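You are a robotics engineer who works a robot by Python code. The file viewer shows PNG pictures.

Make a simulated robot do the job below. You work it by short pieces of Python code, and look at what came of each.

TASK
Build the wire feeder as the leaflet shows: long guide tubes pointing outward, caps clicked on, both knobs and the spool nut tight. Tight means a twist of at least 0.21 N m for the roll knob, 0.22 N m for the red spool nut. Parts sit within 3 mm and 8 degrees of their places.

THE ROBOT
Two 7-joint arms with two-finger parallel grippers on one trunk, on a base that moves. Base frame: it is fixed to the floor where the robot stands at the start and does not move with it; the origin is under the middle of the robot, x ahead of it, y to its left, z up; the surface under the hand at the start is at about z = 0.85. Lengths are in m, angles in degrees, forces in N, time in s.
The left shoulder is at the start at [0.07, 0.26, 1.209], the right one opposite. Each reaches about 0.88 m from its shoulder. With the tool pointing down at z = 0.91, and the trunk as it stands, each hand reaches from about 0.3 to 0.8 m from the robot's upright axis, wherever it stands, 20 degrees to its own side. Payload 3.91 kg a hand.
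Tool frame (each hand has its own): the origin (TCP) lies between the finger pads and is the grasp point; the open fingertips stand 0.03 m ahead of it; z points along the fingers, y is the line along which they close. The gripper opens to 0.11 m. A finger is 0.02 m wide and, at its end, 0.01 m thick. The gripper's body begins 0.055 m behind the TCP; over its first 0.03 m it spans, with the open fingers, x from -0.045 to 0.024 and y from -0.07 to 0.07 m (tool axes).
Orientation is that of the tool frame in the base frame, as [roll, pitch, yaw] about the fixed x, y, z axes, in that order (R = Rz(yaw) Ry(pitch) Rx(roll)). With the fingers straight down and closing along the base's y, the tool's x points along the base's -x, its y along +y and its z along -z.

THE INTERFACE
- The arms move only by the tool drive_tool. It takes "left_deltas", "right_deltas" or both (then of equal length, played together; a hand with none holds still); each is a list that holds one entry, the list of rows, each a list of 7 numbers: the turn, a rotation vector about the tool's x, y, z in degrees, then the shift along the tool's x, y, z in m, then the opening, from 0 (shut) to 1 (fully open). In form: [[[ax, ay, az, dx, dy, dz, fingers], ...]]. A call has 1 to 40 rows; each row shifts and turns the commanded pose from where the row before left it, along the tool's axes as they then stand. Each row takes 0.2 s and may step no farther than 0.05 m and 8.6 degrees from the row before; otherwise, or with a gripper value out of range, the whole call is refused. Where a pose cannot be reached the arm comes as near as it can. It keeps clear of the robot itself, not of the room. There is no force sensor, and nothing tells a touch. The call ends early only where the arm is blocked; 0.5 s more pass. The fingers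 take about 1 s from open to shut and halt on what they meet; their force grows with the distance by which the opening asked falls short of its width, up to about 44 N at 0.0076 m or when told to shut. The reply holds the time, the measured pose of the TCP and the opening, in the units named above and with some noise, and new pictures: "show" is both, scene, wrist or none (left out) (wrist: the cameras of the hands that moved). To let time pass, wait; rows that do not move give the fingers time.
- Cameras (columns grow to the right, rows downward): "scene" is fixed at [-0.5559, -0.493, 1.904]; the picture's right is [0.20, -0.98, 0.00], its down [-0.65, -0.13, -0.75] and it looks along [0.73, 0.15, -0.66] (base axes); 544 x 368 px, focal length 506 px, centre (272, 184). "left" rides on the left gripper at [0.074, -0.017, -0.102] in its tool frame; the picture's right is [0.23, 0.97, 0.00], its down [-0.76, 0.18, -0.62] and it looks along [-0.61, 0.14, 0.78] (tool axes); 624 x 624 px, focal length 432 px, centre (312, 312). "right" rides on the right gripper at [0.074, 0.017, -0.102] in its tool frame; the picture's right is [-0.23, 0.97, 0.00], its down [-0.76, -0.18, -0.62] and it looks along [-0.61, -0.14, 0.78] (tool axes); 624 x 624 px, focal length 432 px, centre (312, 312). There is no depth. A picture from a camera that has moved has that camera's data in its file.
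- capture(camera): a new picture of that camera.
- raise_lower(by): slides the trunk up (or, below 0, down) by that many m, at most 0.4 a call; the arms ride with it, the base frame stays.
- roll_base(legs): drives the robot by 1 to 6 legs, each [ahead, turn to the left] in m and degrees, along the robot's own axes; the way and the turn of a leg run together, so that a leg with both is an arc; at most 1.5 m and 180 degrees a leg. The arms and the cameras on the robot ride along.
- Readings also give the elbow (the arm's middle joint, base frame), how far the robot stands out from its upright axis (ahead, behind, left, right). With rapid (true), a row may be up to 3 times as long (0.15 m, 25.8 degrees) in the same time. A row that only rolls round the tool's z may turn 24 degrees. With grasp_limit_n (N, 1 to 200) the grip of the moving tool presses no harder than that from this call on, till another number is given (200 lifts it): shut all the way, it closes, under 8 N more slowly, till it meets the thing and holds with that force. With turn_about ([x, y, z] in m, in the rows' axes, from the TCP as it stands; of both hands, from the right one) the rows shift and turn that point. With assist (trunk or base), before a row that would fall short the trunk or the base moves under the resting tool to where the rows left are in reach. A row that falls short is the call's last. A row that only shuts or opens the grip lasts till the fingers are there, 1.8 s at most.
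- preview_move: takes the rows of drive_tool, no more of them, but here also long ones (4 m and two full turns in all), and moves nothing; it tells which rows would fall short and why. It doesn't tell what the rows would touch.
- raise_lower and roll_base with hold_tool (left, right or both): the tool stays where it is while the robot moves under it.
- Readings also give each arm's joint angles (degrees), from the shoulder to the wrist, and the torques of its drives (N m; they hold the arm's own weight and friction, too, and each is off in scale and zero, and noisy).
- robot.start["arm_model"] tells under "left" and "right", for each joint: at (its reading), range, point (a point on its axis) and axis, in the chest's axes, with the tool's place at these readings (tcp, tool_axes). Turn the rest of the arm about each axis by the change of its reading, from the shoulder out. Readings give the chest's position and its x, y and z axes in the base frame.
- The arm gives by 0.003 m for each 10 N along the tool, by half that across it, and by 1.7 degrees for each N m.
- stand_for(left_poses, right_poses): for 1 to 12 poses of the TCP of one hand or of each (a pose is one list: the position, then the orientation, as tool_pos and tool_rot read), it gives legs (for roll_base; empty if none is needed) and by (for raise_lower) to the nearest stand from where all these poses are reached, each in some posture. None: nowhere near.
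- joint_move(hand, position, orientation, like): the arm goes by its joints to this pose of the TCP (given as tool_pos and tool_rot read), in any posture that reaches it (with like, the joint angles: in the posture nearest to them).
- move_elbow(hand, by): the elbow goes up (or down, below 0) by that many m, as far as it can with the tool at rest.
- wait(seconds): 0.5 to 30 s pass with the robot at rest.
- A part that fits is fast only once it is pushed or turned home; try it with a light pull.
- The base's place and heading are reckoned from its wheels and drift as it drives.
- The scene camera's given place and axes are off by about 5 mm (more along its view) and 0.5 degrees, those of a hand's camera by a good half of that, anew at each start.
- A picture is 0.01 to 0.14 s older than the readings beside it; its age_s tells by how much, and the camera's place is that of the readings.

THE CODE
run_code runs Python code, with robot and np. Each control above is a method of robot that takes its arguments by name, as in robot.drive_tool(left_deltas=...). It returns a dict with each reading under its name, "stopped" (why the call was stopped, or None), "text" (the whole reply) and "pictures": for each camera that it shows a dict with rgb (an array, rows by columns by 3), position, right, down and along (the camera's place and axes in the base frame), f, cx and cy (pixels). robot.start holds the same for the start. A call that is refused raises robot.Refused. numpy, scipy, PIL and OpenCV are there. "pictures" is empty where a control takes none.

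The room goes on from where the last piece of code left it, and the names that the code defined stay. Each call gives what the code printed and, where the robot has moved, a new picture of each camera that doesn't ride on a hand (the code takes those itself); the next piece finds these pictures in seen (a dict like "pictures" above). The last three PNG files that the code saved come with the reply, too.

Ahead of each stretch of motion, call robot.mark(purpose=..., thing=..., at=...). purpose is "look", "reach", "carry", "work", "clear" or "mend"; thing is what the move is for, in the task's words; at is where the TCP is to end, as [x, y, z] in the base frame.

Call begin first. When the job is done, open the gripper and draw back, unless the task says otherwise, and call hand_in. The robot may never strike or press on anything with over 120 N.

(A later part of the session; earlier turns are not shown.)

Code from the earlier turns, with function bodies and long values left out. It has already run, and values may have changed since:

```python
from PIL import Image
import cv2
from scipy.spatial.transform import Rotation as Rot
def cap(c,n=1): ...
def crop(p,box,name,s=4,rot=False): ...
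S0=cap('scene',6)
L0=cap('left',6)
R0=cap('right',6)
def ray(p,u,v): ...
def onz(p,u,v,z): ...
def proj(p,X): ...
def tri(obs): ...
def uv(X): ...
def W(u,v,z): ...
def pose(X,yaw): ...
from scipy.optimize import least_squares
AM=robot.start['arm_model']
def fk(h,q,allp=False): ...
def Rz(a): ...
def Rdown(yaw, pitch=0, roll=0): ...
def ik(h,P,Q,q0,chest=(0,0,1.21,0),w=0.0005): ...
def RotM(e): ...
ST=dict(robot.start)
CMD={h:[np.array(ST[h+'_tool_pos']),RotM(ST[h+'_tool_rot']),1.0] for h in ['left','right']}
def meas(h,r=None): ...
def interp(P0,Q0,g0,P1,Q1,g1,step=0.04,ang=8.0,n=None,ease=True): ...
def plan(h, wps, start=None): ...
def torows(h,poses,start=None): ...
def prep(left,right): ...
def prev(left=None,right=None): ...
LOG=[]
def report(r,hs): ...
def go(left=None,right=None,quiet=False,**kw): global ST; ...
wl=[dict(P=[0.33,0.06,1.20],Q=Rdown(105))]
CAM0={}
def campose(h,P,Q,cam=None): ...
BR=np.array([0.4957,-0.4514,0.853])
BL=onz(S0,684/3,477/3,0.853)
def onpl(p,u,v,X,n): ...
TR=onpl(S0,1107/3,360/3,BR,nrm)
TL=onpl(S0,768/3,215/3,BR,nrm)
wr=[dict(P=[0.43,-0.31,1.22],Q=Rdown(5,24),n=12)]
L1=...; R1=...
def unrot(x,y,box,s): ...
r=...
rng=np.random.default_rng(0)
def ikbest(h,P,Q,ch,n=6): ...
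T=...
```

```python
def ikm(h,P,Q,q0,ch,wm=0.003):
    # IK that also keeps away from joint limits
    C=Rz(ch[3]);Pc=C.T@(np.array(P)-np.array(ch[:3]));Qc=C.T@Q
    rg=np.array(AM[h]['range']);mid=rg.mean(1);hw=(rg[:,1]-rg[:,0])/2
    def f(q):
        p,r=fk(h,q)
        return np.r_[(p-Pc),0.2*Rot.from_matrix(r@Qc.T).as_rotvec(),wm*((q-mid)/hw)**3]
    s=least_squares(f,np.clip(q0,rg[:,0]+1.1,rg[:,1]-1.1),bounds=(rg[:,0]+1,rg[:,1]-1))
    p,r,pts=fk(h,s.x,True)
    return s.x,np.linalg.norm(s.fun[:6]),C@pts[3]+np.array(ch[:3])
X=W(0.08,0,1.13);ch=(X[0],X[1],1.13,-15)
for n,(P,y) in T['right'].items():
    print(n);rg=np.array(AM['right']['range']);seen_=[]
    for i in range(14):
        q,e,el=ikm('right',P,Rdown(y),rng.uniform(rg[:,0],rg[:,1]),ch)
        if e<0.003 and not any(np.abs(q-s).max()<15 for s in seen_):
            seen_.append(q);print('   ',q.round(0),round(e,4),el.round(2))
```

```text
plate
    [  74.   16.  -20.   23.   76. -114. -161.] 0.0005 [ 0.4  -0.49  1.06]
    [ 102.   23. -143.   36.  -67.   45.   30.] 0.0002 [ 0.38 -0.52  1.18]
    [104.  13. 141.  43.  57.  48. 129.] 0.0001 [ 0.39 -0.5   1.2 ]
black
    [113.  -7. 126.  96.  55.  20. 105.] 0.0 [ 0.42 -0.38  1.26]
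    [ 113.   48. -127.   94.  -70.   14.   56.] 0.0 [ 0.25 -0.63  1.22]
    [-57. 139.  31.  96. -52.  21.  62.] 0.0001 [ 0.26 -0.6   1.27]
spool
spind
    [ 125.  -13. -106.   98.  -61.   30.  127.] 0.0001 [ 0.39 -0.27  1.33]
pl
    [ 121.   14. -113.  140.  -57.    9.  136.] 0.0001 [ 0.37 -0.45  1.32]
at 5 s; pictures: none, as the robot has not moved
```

```python
print('wall',uv(onz(S0,1200/3,1040/3,0.08)),uv(onz(S0,1190/3,1062/3,0.0)),uv(onz(S0,1300/3,1098/3,0.08)),'table far',uv(onz(S0,1326/3,637/3,0.85)),uv(onz(S0,647/3,318/3,0.85)))
T={'right':dict(plate=([0.597,-0.657,0.895],62),plateup=([0.585,-0.65,0.96],62),black=([.474,-.588,.885],152),spool=([.268,-.481,.92],62),green=([.326,-.41,.885],152),spind=([.48,-.052,1.02],62),pl=([.37,-.245,.93],62),br=([.33,-.31,.94],152)),
   'left':dict(capB=([.733,.056,.885],150),pin=([.704,-.006,.885],150),sh=([.3475,-.2568,.93],150),sh2=([.38,-.274,1.0],150),roll=([.51,.1,.89],150))}
q0s={'right':np.array([113,20,-120,100,-65,15,70.]),'left':np.array([113,20,-120,100,-65,15,0.])}
for u0,v0,hd,z in [(0.07,0,-20,1.15),(0.07,0.0,-24,1.15),(0.07,0,-20,1.21)]:
    X=W(u0,v0,z);ch=(X[0],X[1],z,hd);print(np.round(ch,3))
    for h in T:
        for n,(P,y) in T[h].items():
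            q,e,el=ikm(h,P,Rdown(y),q0s[h],ch);print('  ',h,n,q.round(0),round(e,4),uv(el).round(2))
```

```text
wall [ 0.8996 -0.406   0.08  ] [ 0.9119 -0.399   0.    ] [ 0.9075 -0.5461  0.08  ] table far [ 0.8817 -0.4101  0.85  ] [0.8705 0.5087 0.85  ]
[  0.062  -0.033   1.15  -20.   ]
   right plate [  96.   13. -146.   24.  -63.   50.   30.] 0.0129 [ 0.55 -0.27  1.16]
   right plateup [ 103.   14. -146.   28.  -71.   52.   26.] 0.0088 [ 0.55 -0.27  1.21]
   right black [ 107.   39. -125.   84.  -68.   16.  -38.] 0.0 [ 0.5  -0.42  1.23]
   right spool [ 123.   56. -127.  143.  -71.    4.   89.] 0.0001 [ 0.42 -0.52  1.26]
   right green [ 112.   39. -123.  138.  -65.   -2.   12.] 0.0001 [ 0.5  -0.42  1.25]
   right spind [ 126.  -18. -106.   91.  -61.   34.  121.] 0.0001 [ 0.44 -0.06  1.35]
   right pl [ 117.   10. -113.  133.  -59.    8.  128.] 0.0001 [ 0.52 -0.23  1.31]
   right br [ 121.   21. -117.  143.  -59.    6.   35.] 0.0001 [ 0.51 -0.31  1.32]
   left capB [ 106.   30. -124.   81.  -66.   18.  -49.] 0.0 [0.41 0.48 1.23]
   left pin [ 106.   23. -123.   84.  -65.   17.  -40.] 0.0 [0.43 0.44 1.23]
   left sh [ 116.  -20. -106.  103.  -61.   18.   24.] 0.0001 [0.44 0.16 1.29]
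   left sh2 [ 125.  -18. -106.   96.  -59.   30.   18.] 0.0001 [0.41 0.17 1.34]
   left roll [ 113.   41. -123.  138.  -66.   -1.   -8.] 0.0001 [0.35 0.53 1.25]
[  0.062  -0.033   1.15  -24.   ]
   right plate [  96.    9. -146.   24.  -60.   50.   33.] 0.0226 [ 0.54 -0.27  1.16]
   right plateup [ 103.    9. -146.   27.  -67.   52.   29.] 0.0178 [ 0.53 -0.27  1.21]
   right black [ 106.   32. -125.   79.  -67.   18.  -39.] 0.0 [ 0.5  -0.41  1.23]
   right spool [ 121.   51. -125.  139.  -69.    5.   88.] 0.0001 [ 0.41 -0.51  1.27]
   right green [ 111.   34. -121.  134.  -64.   -0.    9.] 0.0001 [ 0.48 -0.42  1.25]
   right spind [ 123.  -22. -101.   85.  -68.   33.  114.] 0.0006 [ 0.43 -0.06  1.33]
   right pl [ 116.    6. -112.  129.  -59.    9.  124.] 0.0 [ 0.5  -0.24  1.31]
   right br [ 119.   18. -115.  139.  -59.    8.   31.] 0.0001 [ 0.49 -0.32  1.32]
   left capB [ 107.   37. -124.   86.  -67.   15.  -47.] 0.0 [0.42 0.49 1.23]
   left pin [ 107.   30. -123.   89.  -66.   15.  -38.] 0.0 [0.44 0.45 1.23]
   left sh [ 116.  -16. -106.  107.  -60.   17.   28.] 0.0001 [0.45 0.15 1.3 ]
   left sh2 [ 125.  -14. -106.  100.  -59.   29.   21.] 0.0001 [0.43 0.17 1.35]
   left roll [ 115.   46. -125.  142.  -67.   -2.   -6.] 0.0001 [0.36 0.54 1.25]
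[  0.062  -0.033   1.21  -20.   ]
   right plate [  90.   13. -146.   22.  -57.   49.   34.] 0.0132 [ 0.55 -0.26  1.18]
   right plateup [  97.   14. -146.   26.  -65.   51.   29.] 0.005 [ 0.55 -0.27  1.23]
   right black [  98.   39. -120.   81.  -66.   10.  -40.] 0.0 [ 0.51 -0.42  1.24]
   right spool [ 110.   57. -125.  140.  -70.   -7.   87.] 0.0001 [ 0.44 -0.52  1.27]
   right green [ 101.   38. -123.  133.  -65.  -11.    8.] 0.0001 [ 0.51 -0.42  1.25]
   right spind [ 118.  -19. -107.   91.  -62.   26.  121.] 0.0001 [ 0.46 -0.05  1.36]
   right pl [ 108.    8. -117.  131.  -61.   -1.  126.] 0.0001 [ 0.54 -0.22  1.31]
   right br [ 111.   19. -120.  141.  -60.   -4.   33.] 0.0001 [ 0.53 -0.3   1.32]
   left capB [  98.   30. -120.   77.  -65.   12.  -52.] 0.0 [0.42 0.48 1.24]
   left pin [  98.   23. -120.   80.  -64.   11.  -42.] 0.0 [0.44 0.44 1.24]
   left sh [ 106.  -21. -109.  101.  -64.   10.   22.] 0.0001 [0.45 0.15 1.29]
   left sh2 [ 116.  -19. -107.   96.  -61.   22.   17.] 0.0001 [0.44 0.16 1.36]
   left roll [ 102.   41. -123.  134.  -66.  -10.  -12.] 0.0001 [0.37 0.54 1.26]
at 5 s; pictures: none, as the robot has not moved
```

```python
T2={'right':dict(plate=([0.597,-0.657,0.895],62),spool=([.268,-.481,.92],62),spind=([.48,-.052,1.02],62),br=([.33,-.31,.94],152)),
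   'left':dict(capB=([.733,.056,.885],150),sh=([.3475,-.2568,.93],150))}
for u0,v0,hd,z in [(0.08,-0.03,-15,1.21),(0.08,-0.03,-15,1.16),(0.08,-0.02,-17,1.18),(0.08,-0.04,-18,1.18),(0.075,0.0,-12,1.21)]:
    X=W(u0,v0,z);ch=(X[0],X[1],z,hd);print(np.round(ch,3))
    for h in T2:
        for n,(P,y) in T2[h].items():
            q,e,el=ikm(h,P,Rdown(y),q0s[h],ch,0.001);print('  ',h,n,q.round(0),round(e,4),uv(el).round(2))
```

```text
[  0.057  -0.064   1.21  -15.   ]
   right plate [  93.   20. -138.   32.  -63.   40.   33.] 0.0 [ 0.59 -0.3   1.2 ]
   right spool [ 121.   51. -146.  143.  -55.   -9.   92.] 0.0105 [ 0.49 -0.49  1.32]
   right spind [ 118.  -19. -108.   91.  -62.   26.  125.] 0.0 [ 0.48 -0.05  1.36]
   right br [ 126.    3. -146.  143.  -29.  -10.   38.] 0.0005 [ 0.52 -0.2   1.41]
   left capB [  97.   25. -121.   70.  -65.   15.  -58.] 0.0 [0.4  0.45 1.24]
   left sh [ 106.  -22. -108.  103.  -63.    9.   20.] 0.0 [0.45 0.15 1.29]
[  0.057  -0.064   1.16  -15.   ]
   right plate [  99.   21. -139.   36.  -67.   41.   33.] 0.0 [ 0.58 -0.3   1.19]
   right spool [ 132.   52. -146.  143.  -58.    3.   92.] 0.0207 [ 0.47 -0.5   1.31]
   right spind [ 125.  -18. -106.   90.  -61.   33.  125.] 0.0 [ 0.46 -0.06  1.35]
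   right br [ 137.    3. -146.  143.  -25.    1.   37.] 0.0073 [ 0.48 -0.21  1.42]
   left capB [ 104.   25. -124.   74.  -66.   20.  -56.] 0.0 [0.4  0.45 1.23]
   left sh [ 114.  -20. -105.  105.  -61.   16.   22.] 0.0 [0.43 0.15 1.29]
[  0.061  -0.055   1.18  -17.   ]
   right plate [  96.   17. -145.   31.  -61.   47.   35.] 0.0 [ 0.58 -0.28  1.19]
   right spool [ 127.   50. -146.  143.  -56.   -3.   91.] 0.0109 [ 0.47 -0.5   1.32]
   right spind [ 122.  -19. -106.   91.  -62.   30.  124.] 0.0 [ 0.46 -0.06  1.36]
   right br [ 132.    3. -146.  143.  -26.   -3.   36.] 0.0024 [ 0.49 -0.21  1.42]
   left capB [ 101.   28. -122.   77.  -66.   16.  -54.] 0.0 [0.41 0.46 1.23]
   left sh [ 111.  -21. -107.  105.  -62.   13.   23.] 0.0 [0.45 0.15 1.3 ]
[  0.052  -0.073   1.18  -18.   ]
   right plate [  94.   12. -146.   25.  -63.   50.   34.] 0.0005 [ 0.57 -0.28  1.18]
   right spool [ 126.   43. -146.  143.  -52.   -4.   95.] 0.0088 [ 0.48 -0.48  1.33]
   right spind [113. -22. -96.  81. -78.  23. 115.] 0.0013 [ 0.47 -0.06  1.31]
   right br [ 116.   14. -117.  142.  -58.    1.   42.] 0.0 [ 0.54 -0.29  1.33]
   left capB [ 101.   31. -123.   76.  -66.   16.  -56.] 0.0 [0.4  0.46 1.23]
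   left sh [ 111.  -17. -107.  109.  -61.   12.   24.] 0.0 [0.46 0.15 1.3 ]
[  0.066  -0.035   1.21  -12.   ]
   right plate [  93.   28. -134.   33.  -66.   36.   28.] 0.0 [ 0.59 -0.29  1.21]
   right spool [ 125.   66. -146.  143.  -64.   -8.   84.] 0.0118 [ 0.46 -0.51  1.29]
   right spind [ 118.  -11. -108.  101.  -62.   22.  129.] 0.0 [ 0.5  -0.04  1.37]
   right br [ 123.   14. -146.  143.  -36.   -6.   33.] 0.0186 [ 0.55 -0.21  1.39]
   left capB [  96.   17. -121.   66.  -65.   17.  -56.] 0.0 [0.4  0.45 1.23]
   left sh [ 90. -22. -93.  95. -83.  -0.   9.] 0.0177 [0.44 0.2  1.21]
at 5 s; pictures: none, as the robot has not moved
```

```python
NOM={'left':(np.array([0.0735,-0.0172,-0.102]),CAM0['left'][1]),'right':(np.array([0.0735,0.0172,-0.102]),CAM0['right'][1])}
tips=np.array([[0.01,-0.055,0.03],[-0.01,-0.055,0.03],[0.01,0.055,0.03],[-0.01,0.055,0.03]])
for h in NOM: print(h,proj(campose(h,np.zeros(3),np.eye(3),NOM),tips).round(1).tolist())
def gridcrop(p,box,s=8,marks=None,gamma=1.0,stepg=10):
    from PIL import ImageDraw
    a=p['rgb'].astype(float)/255
    if gamma!=1: a=a**gamma
    im=Image.fromarray((a*255).astype(np.uint8)).crop(box);im=im.resize((int(im.width*s),int(im.height*s)),Image.BICUBIC)
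    d=ImageDraw.Draw(im)
    for x in range((box[0]//stepg+1)*stepg,box[2],stepg):
        d.line([((x-box[0])*s,0),((x-box[0])*s,6)],fill=(255,255,0));d.text(((x-box[0])*s+2,6),str(x),fill=(255,255,0))
    for y in range((box[1]//stepg+1)*stepg,box[3],stepg):
        d.line([(0,(y-box[1])*s),(6,(y-box[1])*s)],fill=(255,255,0));d.text((8,(y-box[1])*s-5),str(y),fill=(255,255,0))
    if marks is not None:
        for m in marks:
            m=np.asarray(m)
            if m.ndim==1:
                x,y=(m[0]-box[0])*s,(m[1]-box[1])*s
                d.line([(x-5,y),(x+5,y)],fill=(0,255,0));d.line([(x,y-5),(x,y+5)],fill=(0,255,0))
            else:
                for q in m:
                    x,y=(q[0]-box[0])*s,(q[1]-box[1])*s
                    d.ellipse([x-1,y-1,x+1,y+1],fill=(0,255,0))
    return im
def mosaic(ims,name,cols=None):
    cols=cols or len(ims);w=max(i.width for i in ims);hh=max(i.height for i in ims);rows=(len(ims)+cols-1)//cols
    M=Image.new('RGB',(w*cols,hh*rows))
    for k,i in enumerate(ims): M.paste(i,((k%cols)*w,(k//cols)*hh))
    M.save(name)
mL=proj(campose('left',np.zeros(3),np.eye(3),NOM),tips);mR=proj(campose('right',np.zeros(3),np.eye(3),NOM),tips)
mosaic([gridcrop(L1,(95,165,175,255),8,list(mL),0.6),gridcrop(L1,(420,235,500,325),8,list(mL),0.6),gridcrop(R0,(125,230,205,320),8,list(mR),0.6),gridcrop(R0,(450,160,530,250),8,list(mR),0.6)],'a.png',2)
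ch=(0.06,0,1.21,0)
q1,e,el=ikm('right',[0.53,-0.60,1.10],Rdown(62),q0s['right'],ch);print(q1.round(0),e)
qa=np.array(ST['right_joint angles'])
for t in np.linspace(0,1,9):
    P,Q,pts=fk('right',qa+(q1-qa)*t,True);print(round(t,2),uv(P+ch[:3]).round(2),Q[:,2].round(2),uv(pts[3]+ch[:3]).round(2))
```

```text
left [[149.4, 183.2], [149.4, 238.1], [470.8, 252.0], [447.1, 296.6]]
right [[152.7, 252.3], [176.5, 296.9], [474.0, 182.8], [474.1, 237.6]]
[ 141.   58. -146.   80.  -83.   25.   39.] 0.008387290029442378
0.0 [ 0.58 -0.04  1.22] [ 0.41  0.04 -0.91] [ 0.46 -0.34  1.47]
0.12 [ 0.62 -0.16  1.23] [ 0.45  0.01 -0.89] [ 0.4  -0.43  1.43]
0.25 [ 0.64 -0.25  1.2 ] [ 0.46  0.09 -0.88] [ 0.37 -0.48  1.37]
0.38 [ 0.65 -0.28  1.13] [ 0.44  0.23 -0.87] [ 0.38 -0.51  1.3 ]
0.5 [ 0.66 -0.27  1.06] [ 0.37  0.38 -0.85] [ 0.41 -0.5   1.24]
0.62 [ 0.68 -0.23  1.02] [ 0.25  0.47 -0.85] [ 0.46 -0.47  1.21]
0.75 [ 0.7 -0.2  1. ] [ 0.13  0.43 -0.9 ] [ 0.51 -0.43  1.23]
0.88 [ 0.72 -0.21  1.03] [ 0.05  0.26 -0.96] [ 0.53 -0.4   1.28]
1.0 [ 0.75 -0.28  1.1 ] [ 0.03  0.   -1.  ] [ 0.52 -0.37  1.36]
at 5 s; pictures: a.png
```

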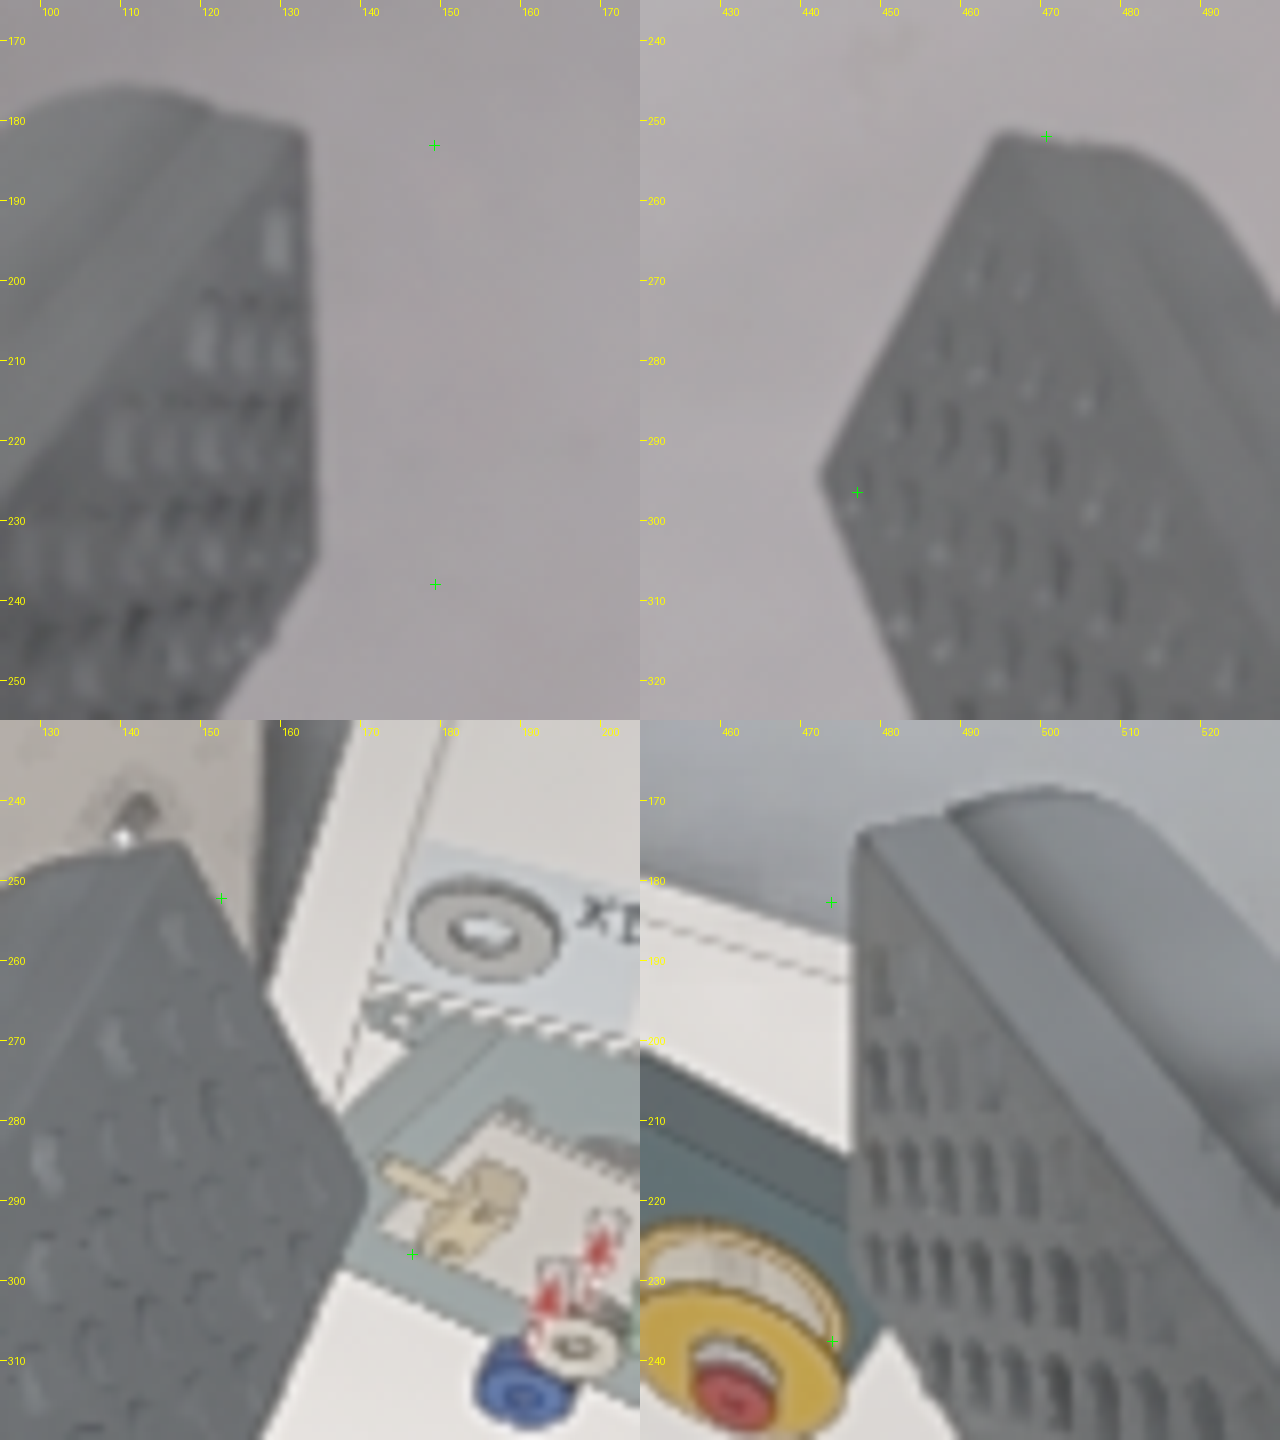

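```python
ch=(0,0,1.21,0)
for Pt in [W(0.55,-0.38,1.10),W(0.60,-0.40,1.08),W(0.62,-0.36,1.08)]:
    q1,e,el=ikm('right',Pt,Rdown(62),q0s['right'],ch);print(Pt,q1.round(0),round(e,4))
    for t in np.linspace(0,1,7):
        P,Q,pts=fk('right',qa+(q1-qa)*t,True);print('  ',round(t,2),uv(P+ch[:3]).round(2),uv(Q[:,2]).round(2),uv(pts[3]+ch[:3]).round(2))
```

```text
[ 0.3072 -0.5937  1.1   ] [ 149.   73. -146.  106.  -83.   17.   55.] 0.1244
   0.0 [ 0.52 -0.07  1.22] [ 0.34  0.22 -0.91] [ 0.4  -0.37  1.47]
   0.17 [ 0.57 -0.22  1.23] [ 0.43  0.19 -0.88] [ 0.33 -0.47  1.43]
   0.33 [ 0.57 -0.31  1.17] [ 0.37  0.28 -0.89] [ 0.3  -0.53  1.34]
   0.5 [ 0.57 -0.31  1.09] [ 0.24  0.41 -0.88] [ 0.32 -0.55  1.26]
   0.67 [ 0.58 -0.27  1.03] [ 0.08  0.45 -0.89] [ 0.37 -0.53  1.22]
   0.83 [ 0.6  -0.24  1.01] [-0.01  0.33 -0.94] [ 0.42 -0.49  1.24]
   1.0 [ 0.62 -0.29  1.04] [ 0.02  0.08 -1.  ] [ 0.43 -0.47  1.31]
[ 0.342  -0.6349  1.08  ] [ 145.   74. -146.   89.  -83.   15.   37.] 0.0945
   0.0 [ 0.52 -0.07  1.22] [ 0.34  0.22 -0.91] [ 0.4  -0.37  1.47]
   0.17 [ 0.58 -0.22  1.24] [ 0.44  0.19 -0.88] [ 0.33 -0.47  1.43]
   0.33 [ 0.59 -0.33  1.18] [ 0.41  0.26 -0.87] [ 0.3  -0.53  1.35]
   0.5 [ 0.6  -0.35  1.09] [ 0.29  0.38 -0.88] [ 0.31 -0.55  1.26]
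   0.67 [ 0.62 -0.32  1.02] [ 0.14  0.43 -0.89] [ 0.37 -0.53  1.22]
   0.83 [ 0.64 -0.3   1.  ] [ 0.04  0.32 -0.95] [ 0.42 -0.5   1.23]
   1.0 [ 0.66 -0.36  1.03] [ 0.06  0.08 -1.  ] [ 0.43 -0.47  1.29]
[ 0.3784 -0.6089  1.08  ] [ 147.   71. -146.   94.  -83.   16.   44.] 0.0614
   0.0 [ 0.52 -0.07  1.22] [ 0.34  0.22 -0.91] [ 0.4  -0.37  1.47]
   0.17 [ 0.57 -0.22  1.23] [ 0.43  0.2  -0.88] [ 0.33 -0.47  1.43]
   0.33 [ 0.59 -0.32  1.18] [ 0.39  0.28 -0.88] [ 0.3  -0.53  1.34]
   0.5 [ 0.59 -0.33  1.09] [ 0.26  0.41 -0.87] [ 0.32 -0.55  1.26]
   0.67 [ 0.61 -0.29  1.02] [ 0.1   0.45 -0.89] [ 0.38 -0.52  1.22]
   0.83 [ 0.63 -0.27  1.01] [ 0.02  0.32 -0.95] [ 0.43 -0.49  1.24]
   1.0 [ 0.66 -0.33  1.05] [ 0.05  0.07 -1.  ] [ 0.44 -0.46  1.31]
at 5 s; pictures: none, as the robot has not moved
```

```python
import time
t0=time.time()
for name,seed in [('normal',[113,20,-120,100,-65,15,70.]),('flipped',[-40,135,40,100,-60,20,70.])]:
  for dz in [-0.31,-0.22,-0.14]:
    print(name,dz)
    for rr in [0.35,0.48,0.6]:
        line=''
        for a in [-60,-45,-30,-15,0,15,30,45]:
            P=[0.07+rr*np.cos(np.radians(a)),-0.26+rr*np.sin(np.radians(a)),1.21+dz]
            q,e,el=ikm('right',P,Rdown(90),np.array(seed),(0,0,1.21,0),0.001)
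            line+='%4d:%3d'%(a,e*1000)
        print('   ',rr,line)
print(time.time()-t0)
```

```text
normal -0.31
    0.35  -60:  0 -45:  0 -30:  0 -15:  0   0:  0  15:  0  30:  0  45:  0
    0.48  -60:  0 -45:  0 -30:  0 -15:  0   0:  0  15:  0  30:  0  45:  0
    0.6  -60:  0 -45:  0 -30:  0 -15:  0   0:  0  15:  0  30:  0  45: 20
normal -0.22
    0.35  -60:100 -45: 24 -30:  0 -15:  0   0:  0  15:  0  30:  0  45:  0
    0.48  -60: 64 -45:  0 -30:  0 -15:  0   0:  0  15:  0  30:  0  45:  0
    0.6  -60:  0 -45:  0 -30:  0 -15:  0   0:  0  15:  0  30:  0  45: 19
normal -0.14
    0.35  -60:134 -45: 54 -30:  0 -15:  0   0:  0  15:  0  30:  0  45:  0
    0.48  -60:113 -45: 30 -30:  0 -15:  0   0:  0  15:  0  30:  0  45:  0
    0.6  -60: 43 -45:  3 -30:  0 -15:  0   0:  0  15:  0  30:  0  45: 20
flipped -0.31
    0.35  -60:  0 -45:  0 -30:  0 -15:  0   0: 15  15: 65  30:117  45:169
    0.48  -60:  0 -45:  0 -30:  0 -15:  0   0: 48  15:108  30:171  45:234
    0.6  -60:  0 -45:  0 -30: 16 -15: 52   0:104  15:168  30:237  45:307
flipped -0.22
    0.35  -60:  0 -45:  0 -30:  0 -15:  0   0:  0  15: 35  30: 87  45:138
    0.48  -60:  0 -45:  0 -30:  0 -15:  0   0: 19  15: 78  30:140  45:203
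    0.6  -60:  0 -45:  0 -30:  0 -15: 24   0: 75  15:137  30:206  45:277
flipped -0.14
    0.35  -60:  0 -45:  0 -30:  0 -15:  0   0:  0  15: 23  30: 73  45:123
    0.48  -60:  0 -45:  0 -30:  0 -15:  0   0: 10  15: 67  30:126  45:186
    0.6  -60:  0 -45:  0 -30:  0 -15: 21   0: 67  15:125  30:190  45:259
19.25081491470337
at 5 s; pictures: none, as the robot has not moved
```

```python
Pt=np.array([0.41,-0.42,1.13]);ch=(0,0,1.21,0)
q1,e,el=ikm('right',Pt,Rdown(62),q0s['right'],ch);print(Pt,q1.round(0),round(e,4))
mx=0
for t in np.linspace(0,1,7):
    P,Q,pts=fk('right',qa+(q1-qa)*t,True);print('  ',round(t,2),uv(P+ch[:3]).round(2),uv(Q[:,2]).round(2),uv(pts[3]+ch[:3]).round(2));mx=max(mx,uv(P+ch[:3])[0])
if e<0.002 and mx<0.61:
    robot.mark(purpose='reach',thing='the plate',at=[0.597,-0.657,0.895])
    try:
        r=robot.joint_move(hand='right',position=Pt.tolist(),orientation=Rot.from_matrix(Rdown(62)).as_euler('xyz',degrees=True).tolist(),like=q1.tolist())
        ST=r;CMD['right']=[Pt,Rdown(62),1.0];print(r['text'])
        R2=cap('right',4);crop(R2,(0,0,624,450),'a.png',2.4,True)
    except robot.Refused as ex: print('refused',ex)
```

```text
[ 0.41 -0.42  1.13] [ 151.   54. -138.  120.  -80.   30.   82.] 0.0001
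   0.0 [ 0.52 -0.07  1.22] [ 0.34  0.22 -0.91] [ 0.4  -0.37  1.47]
   0.17 [ 0.55 -0.21  1.22] [ 0.37  0.25 -0.89] [ 0.33 -0.48  1.41]
   0.33 [ 0.55 -0.25  1.16] [ 0.26  0.42 -0.87] [ 0.32 -0.54  1.31]
   0.5 [ 0.54 -0.21  1.09] [ 0.06  0.56 -0.82] [ 0.37 -0.53  1.23]
   0.67 [ 0.53 -0.14  1.07] [-0.12  0.53 -0.84] [ 0.44 -0.48  1.23]
   0.83 [ 0.54 -0.12  1.08] [-0.15  0.31 -0.94] [ 0.48 -0.42  1.3 ]
   1.0 [ 0.56 -0.18  1.13] [-0.  0. -1.] [ 0.44 -0.39  1.41]
refused it found no way there; nothing moved
at 5 s; pictures: scene
```

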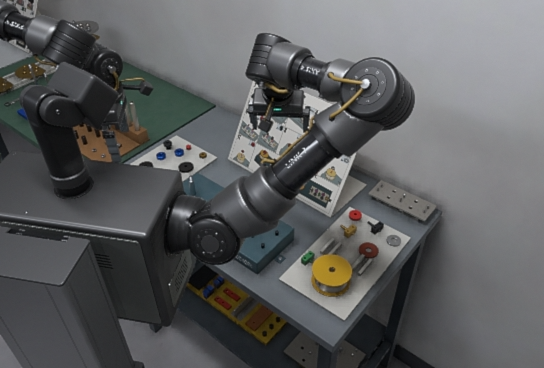

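```python
for Pt in [[0.41,-0.42,1.06],[0.43,-0.38,1.07],[0.42,-0.42,1.03],[0.43,-0.35,1.1]]:
    q1,e,el=ikm('right',Pt,Rdown(62),q0s['right'],ch);print(Pt,q1.round(0),round(e,4))
    tr=np.array([uv(fk('right',qa+(q1-qa)*t)[0]+ch[:3]) for t in np.linspace(0,1,21)])
    print('  minz',tr[:,2].min().round(3),'maxu',tr[:,0].max().round(3),'v',tr[:,1].min().round(2),tr[:,1].max().round(2))
```

```text
[0.41, -0.42, 1.06] [ 139.   59. -133.  123.  -78.   20.   85.] 0.0001
  minz 1.029 maxu 0.559 v -0.26 -0.07
[0.43, -0.38, 1.07] [ 136.   52. -130.  122.  -75.   22.   91.] 0.0
  minz 1.037 maxu 0.558 v -0.24 -0.07
[0.42, -0.42, 1.03] [ 132.   59. -131.  122.  -76.   15.   85.] 0.0
  minz 1.007 maxu 0.568 v -0.26 -0.07
[0.43, -0.35, 1.1] [ 139.   48. -129.  123.  -73.   26.   96.] 0.0
  minz 1.062 maxu 0.551 v -0.23 -0.07
at 5 s; pictures: none, as the robot has not moved
```

```python
Pt=np.array([0.41,-0.42,1.06])
q1,e,el=ikm('right',Pt,Rdown(62),q0s['right'],ch)
robot.mark(purpose='reach',thing='the plate',at=[0.597,-0.657,0.895])
try:
    r=robot.joint_move(hand='right',position=Pt.tolist(),orientation=Rot.from_matrix(Rdown(62)).as_euler('xyz',degrees=True).tolist(),like=q1.tolist())
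    ST=r;CMD['right']=[Pt,Rdown(62),1.0];print(r['text'])
    R2=cap('right',4);crop(R2,(0,0,624,450),'a.png',2.4,True)
except robot.Refused as ex: print('refused',ex)
```

```text
clock: 11.0
left_tool_pos: [0.3306, 0.0589, 1.2006]
left_tool_rot: [-179.9, 0.0, -75.0]
left_width: 0.1102
left_joint angles: [138.5, 12.7, -90.7, 124.4, -67.0, 43.8, -44.4]
left_joint torques: [17.33, 1.28, 4.73, -4.92, -0.12, 0.02, -0.01]
left_elbow: [0.3194, 0.3118, 1.4886]
right_tool_pos: [0.4092, -0.42, 1.0607]
right_tool_rot: [-179.9, 0.0, -118.0]
right_width: 0.1099
right_joint angles: [138.8, 59.1, -132.4, 123.4, -78.5, 19.8, 85.3]
right_joint torques: [12.08, -9.63, 4.96, -2.18, -0.12, 0.37, 0.15]
right_elbow: [0.2279, -0.573, 1.3565]
trunk travel left (down, up): [-0.719, 0.221]
robot x, y, heading: [0.0034, -0.0019, -0.0]
stands out: [0.477, 0.284, 0.378, 0.654]
chest position: [0.0006, -0.0002, 1.2096]
chest axes: [[1.0, 0.0, -0.0001], [0.0, 1.0, 0.0], [0.0001, 0.0, 1.0]]
at 11 s; pictures: scene, a.png
```

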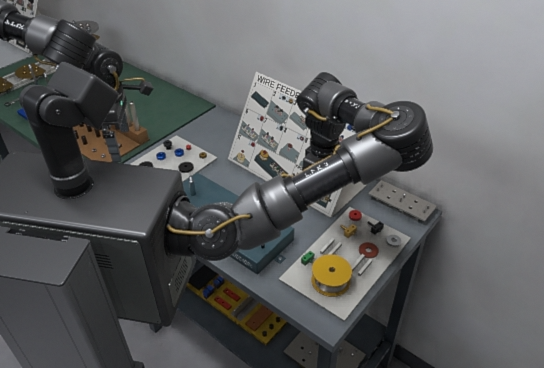

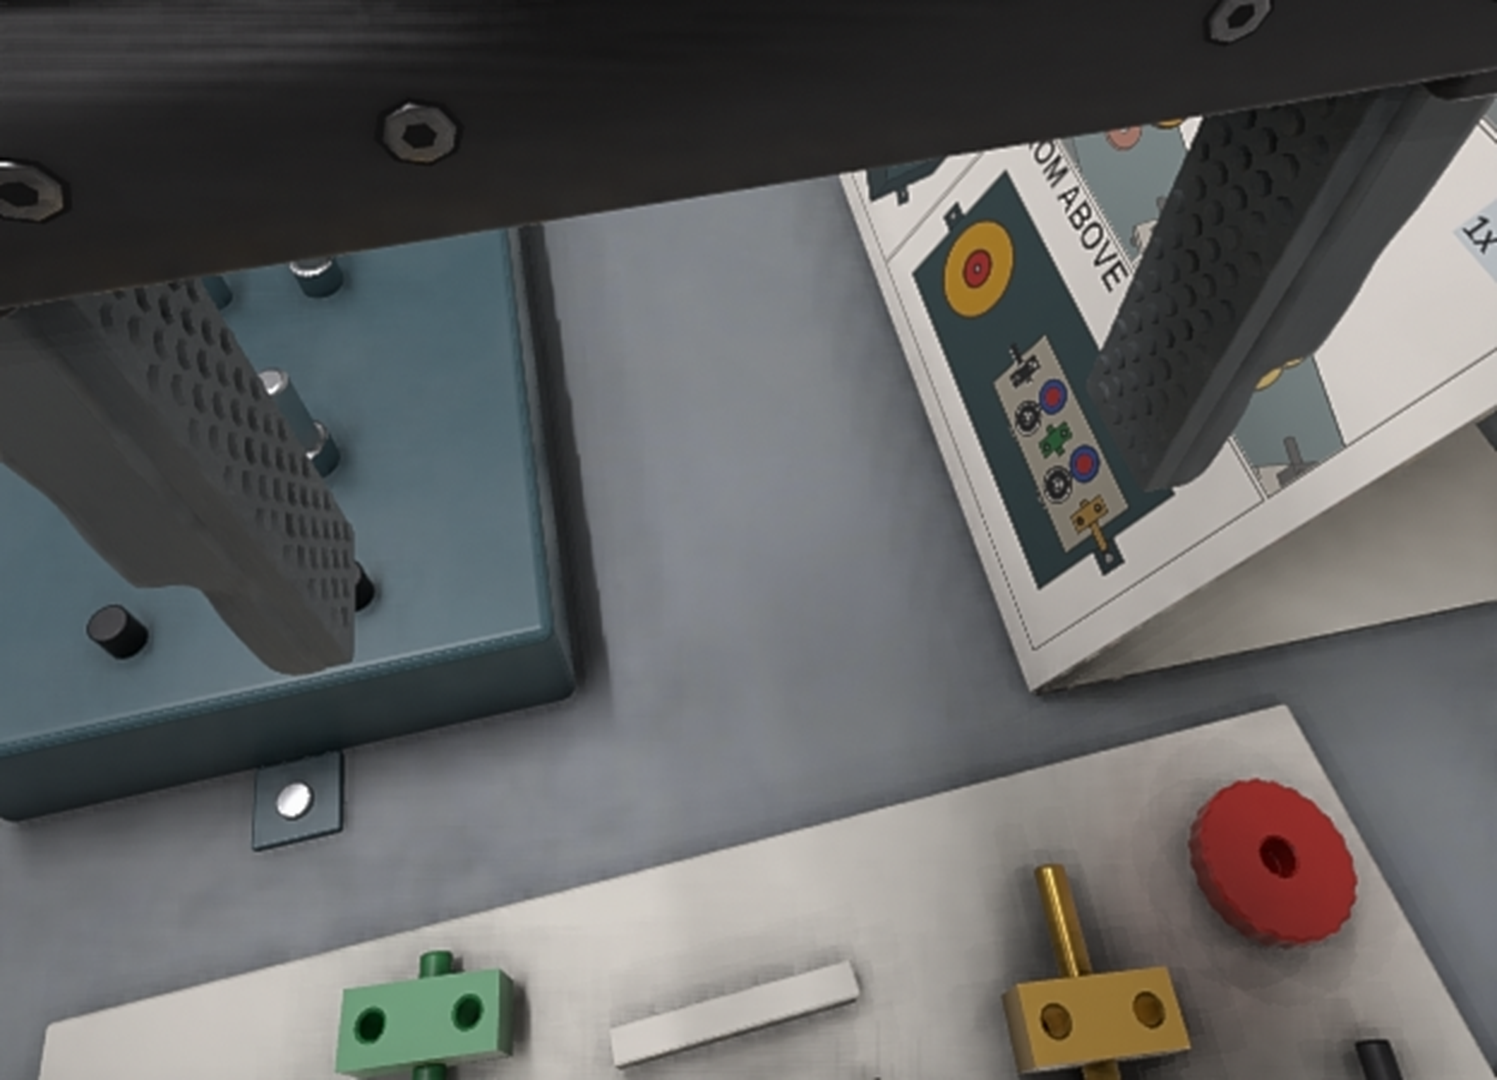

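```python
def rect(p,O,ex,ey,w,h,res):
    gx,gy=np.meshgrid((np.arange(w)+0.5)*res,(np.arange(h)+0.5)*res)
    X=O+gx[...,None]*ex+gy[...,None]*ey
    q=proj(p,X).astype(np.float32)-0.5
    return cv2.remap(p['rgb'],q[...,0],q[...,1],cv2.INTER_CUBIC),q+0.5
from PIL import ImageDraw
def handmask(h):
    m=Image.new('L',(624,624),255);d=ImageDraw.Draw(m)
    if h=='right':
        d.polygon([(0,415),(624,317),(624,624),(0,624)],fill=0)
        d.polygon([(0,400),(70,298),(100,275),(116,247),(150,240),(176,290),(128,405)],fill=0)
        d.polygon([(471,168),(510,163),(545,198),(572,202),(624,250),(624,330),(535,340),(471,235)],fill=0)
    else:
        d.polygon([(0,336),(624,427),(624,624),(0,624)],fill=0)
        d.polygon([(0,240),(35,209),(66,207),(100,171),(138,176),(140,238),(62,350),(0,350)],fill=0)
        d.polygon([(463,246),(490,250),(512,292),(540,305),(624,415),(624,440),(485,420),(437,294)],fill=0)
    return np.array(m)
HM={h:handmask(h) for h in ['left','right']}
ex=(BR-BL)/np.linalg.norm(BR-BL);ey=(BR-TR);ey-=ex*(ey@ex);ey/=np.linalg.norm(ey)
res=0.0005
RS=[rect(p,TL,ex,ey,840,620,res) for p in (R0,R1,R2)]
MS=[cv2.remap(HM['right'],q[...,0].astype(np.float32),q[...,1].astype(np.float32),cv2.INTER_NEAREST) for _,q in RS]
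G=[cv2.GaussianBlur(cv2.cvtColor(a,cv2.COLOR_RGB2GRAY).astype(np.float32),(0,0),1.2) for a,_ in RS]
def match(ga,gb,x,y,hw,sr,mb=None):
    if min(x,y)-hw-sr<0 or x+hw+sr>=ga.shape[1] or y+hw+sr>=ga.shape[0]: return None
    t=ga[y-hw:y+hw+1,x-hw:x+hw+1];s=gb[y-hw-sr:y+hw+sr+1,x-hw-sr:x+hw+sr+1]
    c=cv2.matchTemplate(s,t,cv2.TM_CCOEFF_NORMED);j,i=np.unravel_index(c.argmax(),c.shape)
    if c[j,i]<0.88 or min(i,j)==0 or max(i,j)==2*sr: return None
    dx=0.5*(c[j,i-1]-c[j,i+1])/(c[j,i-1]-2*c[j,i]+c[j,i+1]);dy=0.5*(c[j-1,i]-c[j+1,i])/(c[j-1,i]-2*c[j,i]+c[j+1,i])
    X,Y=x+i-sr+dx,y+j-sr+dy
    if mb is not None and mb[int(Y)-hw:int(Y)+hw+1,int(X)-hw:int(X)+hw+1].min()==0: return None
    return X,Y
pts=cv2.goodFeaturesToTrack(G[1],200,0.05,18,mask=cv2.erode(MS[1],np.ones((31,31),np.uint8)),blockSize=11).reshape(-1,2).astype(int)
OBS=[]  # (hand, view name, point name, u, v)
VIEWS={'R0':('right',R0,meas('right',robot.start)),'R1':('right',R1,meas('right',LOG[0][0])),'R2':('right',R2,meas('right')),'L0':('left',L0,meas('left',robot.start)),'L1':('left',L1,meas('left',LOG[0][0]))}
for k,(x,y) in enumerate(pts):
    o=[]
    for vi,vn in ((0,'R0'),(2,'R2')):
        m=match(G[1],G[vi],x,y,13,22,MS[vi])
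        if m: o.append((vn,'lf%d'%k,*proj(VIEWS[vn][1],TL+ex*(m[0]+.5)*res+ey*(m[1]+.5)*res)))
    if o: OBS+=o+[('R1','lf%d'%k,*proj(R1,TL+ex*(x+.5)*res+ey*(y+.5)*res))]
print(len(OBS),[sum(o[0]==v for o in OBS) for v in VIEWS])
mosaic([Image.fromarray(a) for a,_ in RS],'a.png',2)
```

```text
244 [112, 112, 20, 0, 0]
at 11 s; pictures: a.png
```

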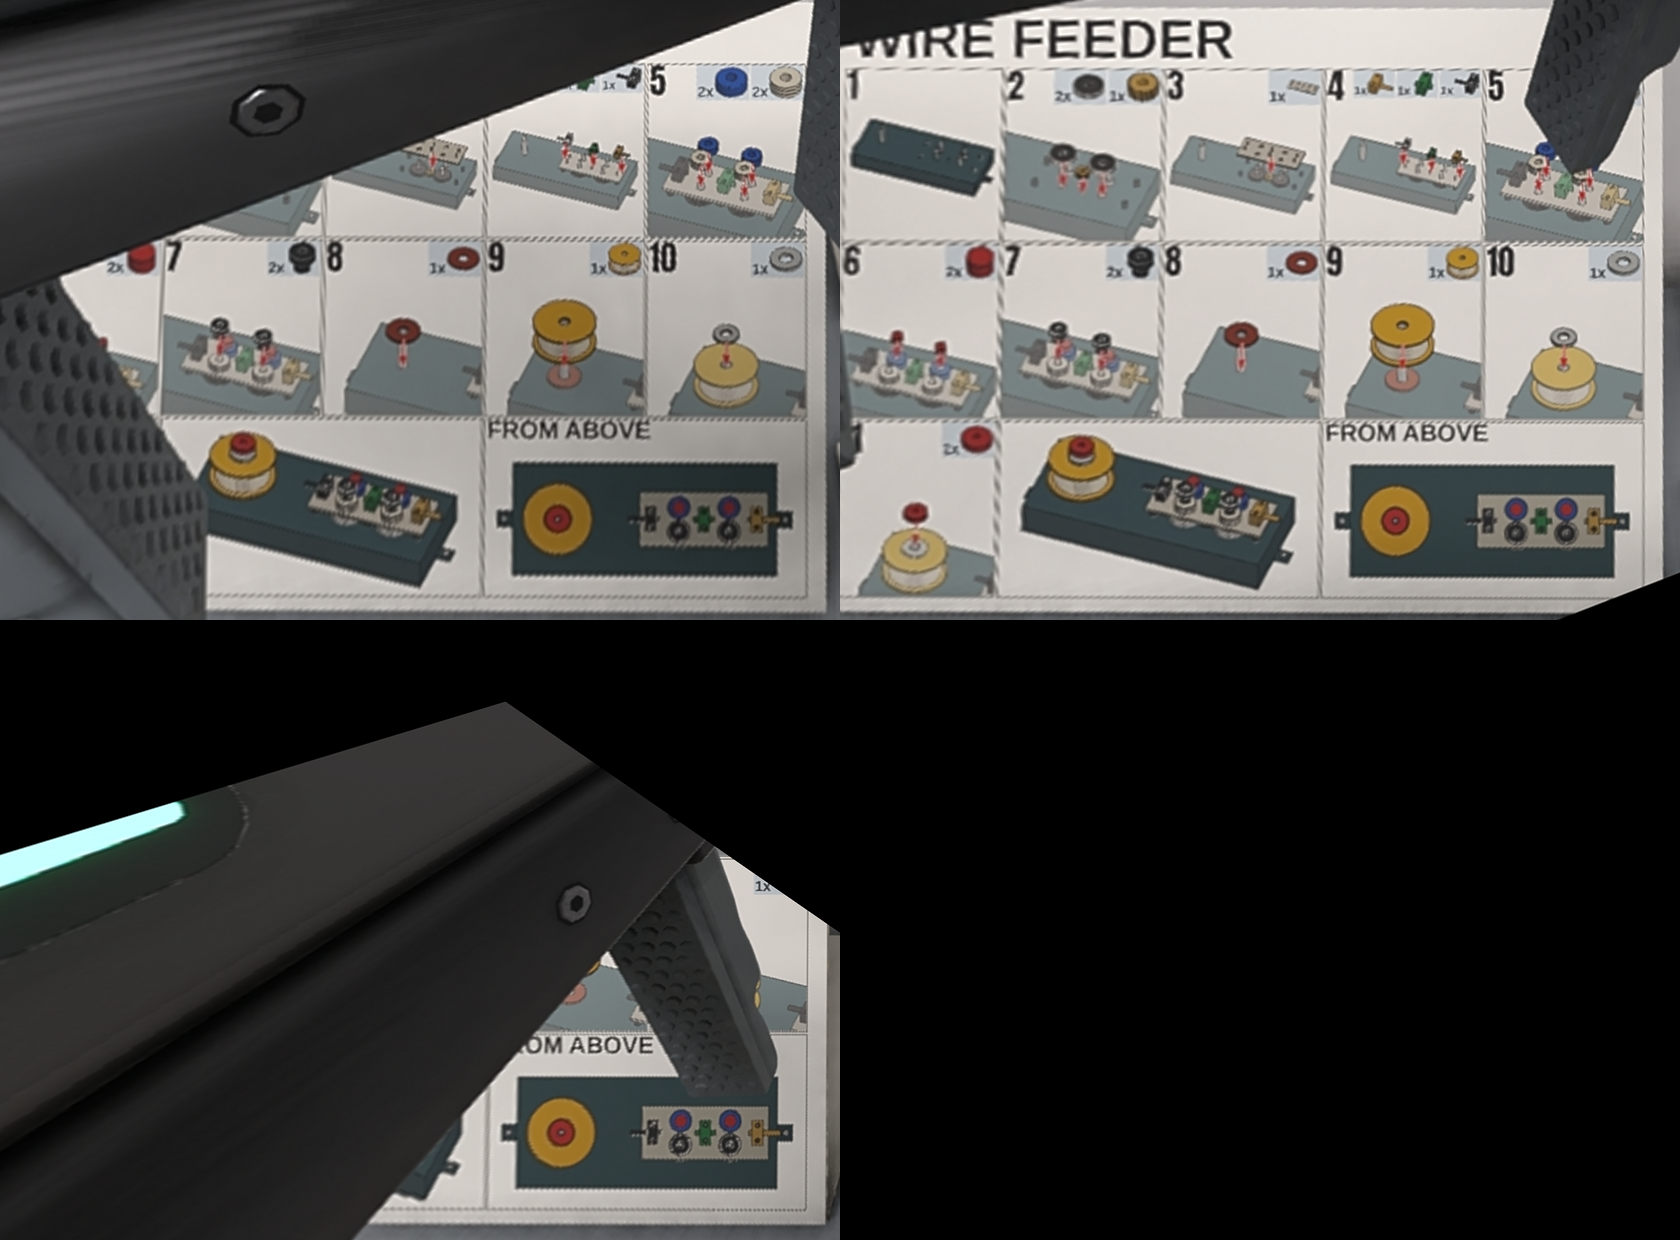

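```python
from scipy.ndimage import map_coordinates
from scipy.sparse import lil_matrix
def camM(p): 
    M=np.array([p['right'],p['down'],p['along']]).T
    u,_,vt=np.linalg.svd(M);return u@vt
FT={'left':[(133.2,181.2),(134.8,235.0),(464.6,250.8),(442.0,294.8)],'right':[(147.6,245.2),(171.2,289.6),(476.5,173.8),(476.7,229.5)]}
ds=[]
for n,(h,p,(P,Q)) in VIEWS.items():
    t=Q.T@(p['position']-P);C=Q.T@camM(p);print(n,t,np.degrees(Rot.from_matrix(C).as_euler('xyz')))
def BA(views,obs,useft=True,sp=0.0005,sr=0.06,fitf=False,verbose=True,src='cam'):
    vn=list(views);pn=sorted(set(o[1] for o in obs if o[0] in views and sum(q[1]==o[1] and q[0] in views for q in obs)>1))
    ob=[o for o in obs if o[0] in views and o[1] in pn]
    X0=np.array([tri([(views[o[0]][1],o[2],o[3]) for o in ob if o[1]==n])[0] for n in pn])
    vi=np.array([vn.index(o[0]) for o in ob]);pi=np.array([pn.index(o[1]) for o in ob]);uvs=np.array([o[2:4] for o in ob]);sg=np.array([o[4] if len(o)>4 else 0.35 for o in ob])
    TP=[]
    for n in vn:
        h,p,(P,Q)=views[n]
        if src=='cam':
            Q=camM(p)@NOM[h][1].T;P=p['position']-Q@NOM[h][0]
        TP.append((P,Q))
    nv=len(vn)
    def unpack(x):
        cam={h:(NOM[h][0]+x[6*i:6*i+3]*1e-3,Rot.from_rotvec(np.radians(x[6*i+3:6*i+6])).as_matrix()@NOM[h][1]) for i,h in enumerate(['left','right'])}
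        d=x[16:16+6*nv].reshape(-1,6)
        tp=[(TP[i][0]+d[i,:3]*1e-3,Rot.from_rotvec(np.radians(d[i,3:])).as_matrix()@TP[i][1]) for i in range(nv)]
        return cam,d,tp,X0+x[16+6*nv:].reshape(-1,3)*1e-3
    def f(x):
        cam,d,tp,X=unpack(x);r=np.zeros((len(ob),2))
        for i,n in enumerate(vn):
            c=campose(views[n][0],*tp[i],cam);c['f']=432.5+x[12];k=vi==i
            q=proj(c,X[pi[k]])-312;q=q*(1+x[13]*1e-2*(q**2).sum(1,keepdims=True)/432.5**2)+312
            r[k]=(q-uvs[k])/sg[k,None]
        rr=[r.ravel(),(d[:,:3]*1e-3/sp).ravel(),(d[:,3:]/sr).ravel(),x[:12]/np.tile([3,3,3,.35,.35,.35],2),x[12:14]/(np.array([5,3]) if fitf else 1e-3),x[14:16]/0.5]
        tp_=tips*[1+x[14]/10,1,1]+[0,0,x[15]*1e-3]
        for h in ['left','right']:
            rr.append(((proj(campose(h,np.zeros(3),np.eye(3),cam),tp_)-FT[h])/(0.7 if useft else 1e3)).ravel())
        return np.concatenate(rr)
    s=least_squares(f,np.zeros(16+6*nv+3*len(pn)),loss='soft_l1',f_scale=1.5,method='trf',max_nfev=25)
    cam,d,tp,X=unpack(s.x)
    if verbose:
        sd=np.sqrt(np.diag(np.linalg.inv(s.jac.T@s.jac)))
        print('cost',round(s.cost,1),'mount L',s.x[:6].round(2),'R',s.x[6:12].round(2),'f,k,tip',s.x[12:16].round(2));print(' sd',sd[:16].round(2))
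        r=s.fun[:2*len(ob)].reshape(-1,2)*sg[:,None]
        for i,n in enumerate(vn): print(' ',n,d[i].round(2),'rms',np.sqrt((r[vi==i]**2).mean()).round(2) if (vi==i).any() else None,(vi==i).sum())
        print(' tips',(s.fun[-16:]*(0.7 if useft else 1e3)).round(1))
    return cam,dict(zip(vn,tp)),dict(zip(pn,X))
OBS1=[o for o in OBS if int(o[1][2:])%3==0 or any(q[1]==o[1] and q[0]=='R2' for q in OBS)]
t0=time.time()
for kw in [dict(),dict(useft=False),dict(fitf=True),dict(src='tool')]:
    print(kw);out=BA(VIEWS,OBS1,**kw)
print(time.time()-t0)
```

```text
R0 [ 0.073   0.0164 -0.1021] [-38.5616   0.1023 103.2298]
R1 [ 0.0734  0.0177 -0.1008] [-38.4361   0.1039 103.137 ]
R2 [ 0.0721  0.0162 -0.1007] [-38.5786   0.134  103.1292]
L0 [ 0.0731 -0.0179 -0.1022] [-38.5553   0.0199  76.8643]
L1 [ 0.0736 -0.0179 -0.1029] [-38.5191   0.0784  76.7794]
{}
cost 7.8 mount L [-1.52  3.73  2.93 -0.12 -0.05  0.1 ] R [-3.73 -0.4   1.34  0.02 -0.05 -0.11] f,k,tip [-0.    0.   -0.37 -0.18]
 sd [0.77 1.   0.72 0.31 0.33 0.19 0.38 0.47 0.59 0.14 0.14 0.13 0.   0.   0.1  0.5 ]
  R0 [ 0.1   1.07 -0.41  0.02  0.    0.01] rms 0.04 54
  R1 [-0.16 -0.29  0.01  0.    0.   -0.01] rms 0.03 54
  R2 [ 0.06 -0.39  0.4  -0.   -0.01 -0.02] rms 0.04 20
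  L0 [-0. -0. -0. -0.  0. -0.] rms None 0
  L1 [-0. -0. -0.  0. -0. -0.] rms None 0
 tips [ 0.1 -0.4  0.   0.4  0.1 -0.  -0.2  0.1  0.1  0.3  0.3  0.2  0.   0.2 -0.4 -0.6]
{'useft': False}
cost 2.7 mount L [-0.  0.  0. -0. -0. -0.] R [-2.05  1.62 -0.46  0.09 -0.09 -0.09] f,k,tip [ 0. -0. -0. -0.]
 sd [3.   3.   3.   0.35 0.35 0.35 1.4  2.03 1.82 0.19 0.23 0.24 0.   0.   0.5  0.5 ]
  R0 [ 0.06  0.54 -0.38  0.02  0.01  0.01] rms 0.03 54
  R1 [-0.07 -0.41  0.42 -0.02 -0.01 -0.01] rms 0.02 54
  R2 [ 0.01 -0.08 -0.03 -0.   -0.   -0.  ] rms 0.02 20
  L0 [ 0. -0. -0.  0.  0.  0.] rms None 0
  L1 [-0.  0. -0. -0.  0. -0.] rms None 0
 tips [16.2  2.  14.6  3.1  6.2  1.2  5.1  1.8 -1.4  1.3 -0.6  2.  -7.9  2.8 -7.7  2.7]
{'fitf': True}
cost 7.4 mount L [-1.52  3.73  2.96 -0.12 -0.05  0.1 ] R [-3.56 -0.55  1.47 -0.02 -0.12 -0.13] f,k,tip [-1.39 -0.01 -0.37 -0.15]
 sd [0.77 1.   0.72 0.31 0.33 0.19 0.5  0.5  0.64 0.15 0.2  0.13 1.72 0.42 0.1  0.5 ]
  R0 [ 0.12  0.91 -0.5   0.02  0.    0.01] rms 0.04 54
  R1 [-0.11 -0.31  0.17  0.   -0.01 -0.02] rms 0.03 54
  R2 [-0.01 -0.32  0.27 -0.01 -0.   -0.  ] rms 0.04 20
  L0 [-0.  0. -0. -0.  0. -0.] rms None 0
  L1 [ 0. -0. -0. -0.  0. -0.] rms None 0
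 tips [ 0.1 -0.4  0.   0.4  0.1 -0.  -0.2  0.1 -0.   0.2  0.2  0.2  0.1  0.2 -0.4 -0.6]
{'src': 'tool'}
cost 6.6 mount L [-1.52  3.73  2.84 -0.12 -0.05  0.1 ] R [-3.97 -0.37  1.13  0.06  0.06 -0.13] f,k,tip [-0.   -0.   -0.38 -0.27]
 sd [0.77 1.   0.73 0.31 0.33 0.19 0.39 0.47 0.61 0.14 0.14 0.12 0.   0.   0.1  0.52]
  R0 [ 0.2  -0.1   0.18  0.01 -0.04 -0.02] rms 0.03 54
  R1 [-0.33  0.11 -0.59 -0.01  0.07  0.02] rms 0.03 54
  R2 [ 0.11 -0.02  0.31  0.01 -0.02 -0.  ] rms 0.03 20
  L0 [ 0.  0. -0.  0. -0. -0.] rms None 0
  L1 [-0. -0. -0.  0.  0. -0.] rms None 0
 tips [ 0.1 -0.4  0.   0.4  0.1 -0.  -0.2  0.1  0.1  0.1  0.2  0.1  0.1  0.3 -0.3 -0.5]
20.633227586746216
at 11 s; pictures: none, as the robot has not moved
```

```python
def mk(h,t,r): return (NOM[h][0]+np.array(t)*1e-3,Rot.from_rotvec(np.radians(r)).as_matrix()@NOM[h][1])
CAM={'left':mk('left',[-1.52,3.73,2.9],[-0.12,-0.05,0.1]),'right':mk('right',[-3.85,-0.4,1.25],[0.04,0,-0.12])}
def toolpose(h,p,PQ):
    Q1=camM(p)@NOM[h][1].T;P1=p['position']-Q1@NOM[h][0]
    return (P1+PQ[0])/2,Rot.from_matrix([Q1,PQ[1]]).mean().as_matrix()
def calv(h,p,PQ):
    P,Q=toolpose(h,p,PQ);c=campose(h,P,Q,CAM);c['rgb']=p['rgb'];c['P']=P;c['Q']=Q;c['h']=h;return c
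CV={n:calv(*VIEWS[n]) for n in VIEWS}
def shot(h,name,n=4):
    p=cap(h,n);VIEWS[name]=(h,p,meas(h));CV[name]=calv(*VIEWS[name]);return CV[name]
S1=cap('scene',8)
mosaic([gridcrop(S1,(360,300,460,368),8,None,0.6),gridcrop(S1,(355,165,455,240),8,None,0.8),gridcrop(S1,(120,290,220,368),8,None,0.6),gridcrop(S1,(90,50,190,140),8,None,0.6)],'a.png',2)
gridcrop(R1,(0,80,180,330),5).save('b.png')
```

```text
at 11 s; pictures: a.png, b.png
```

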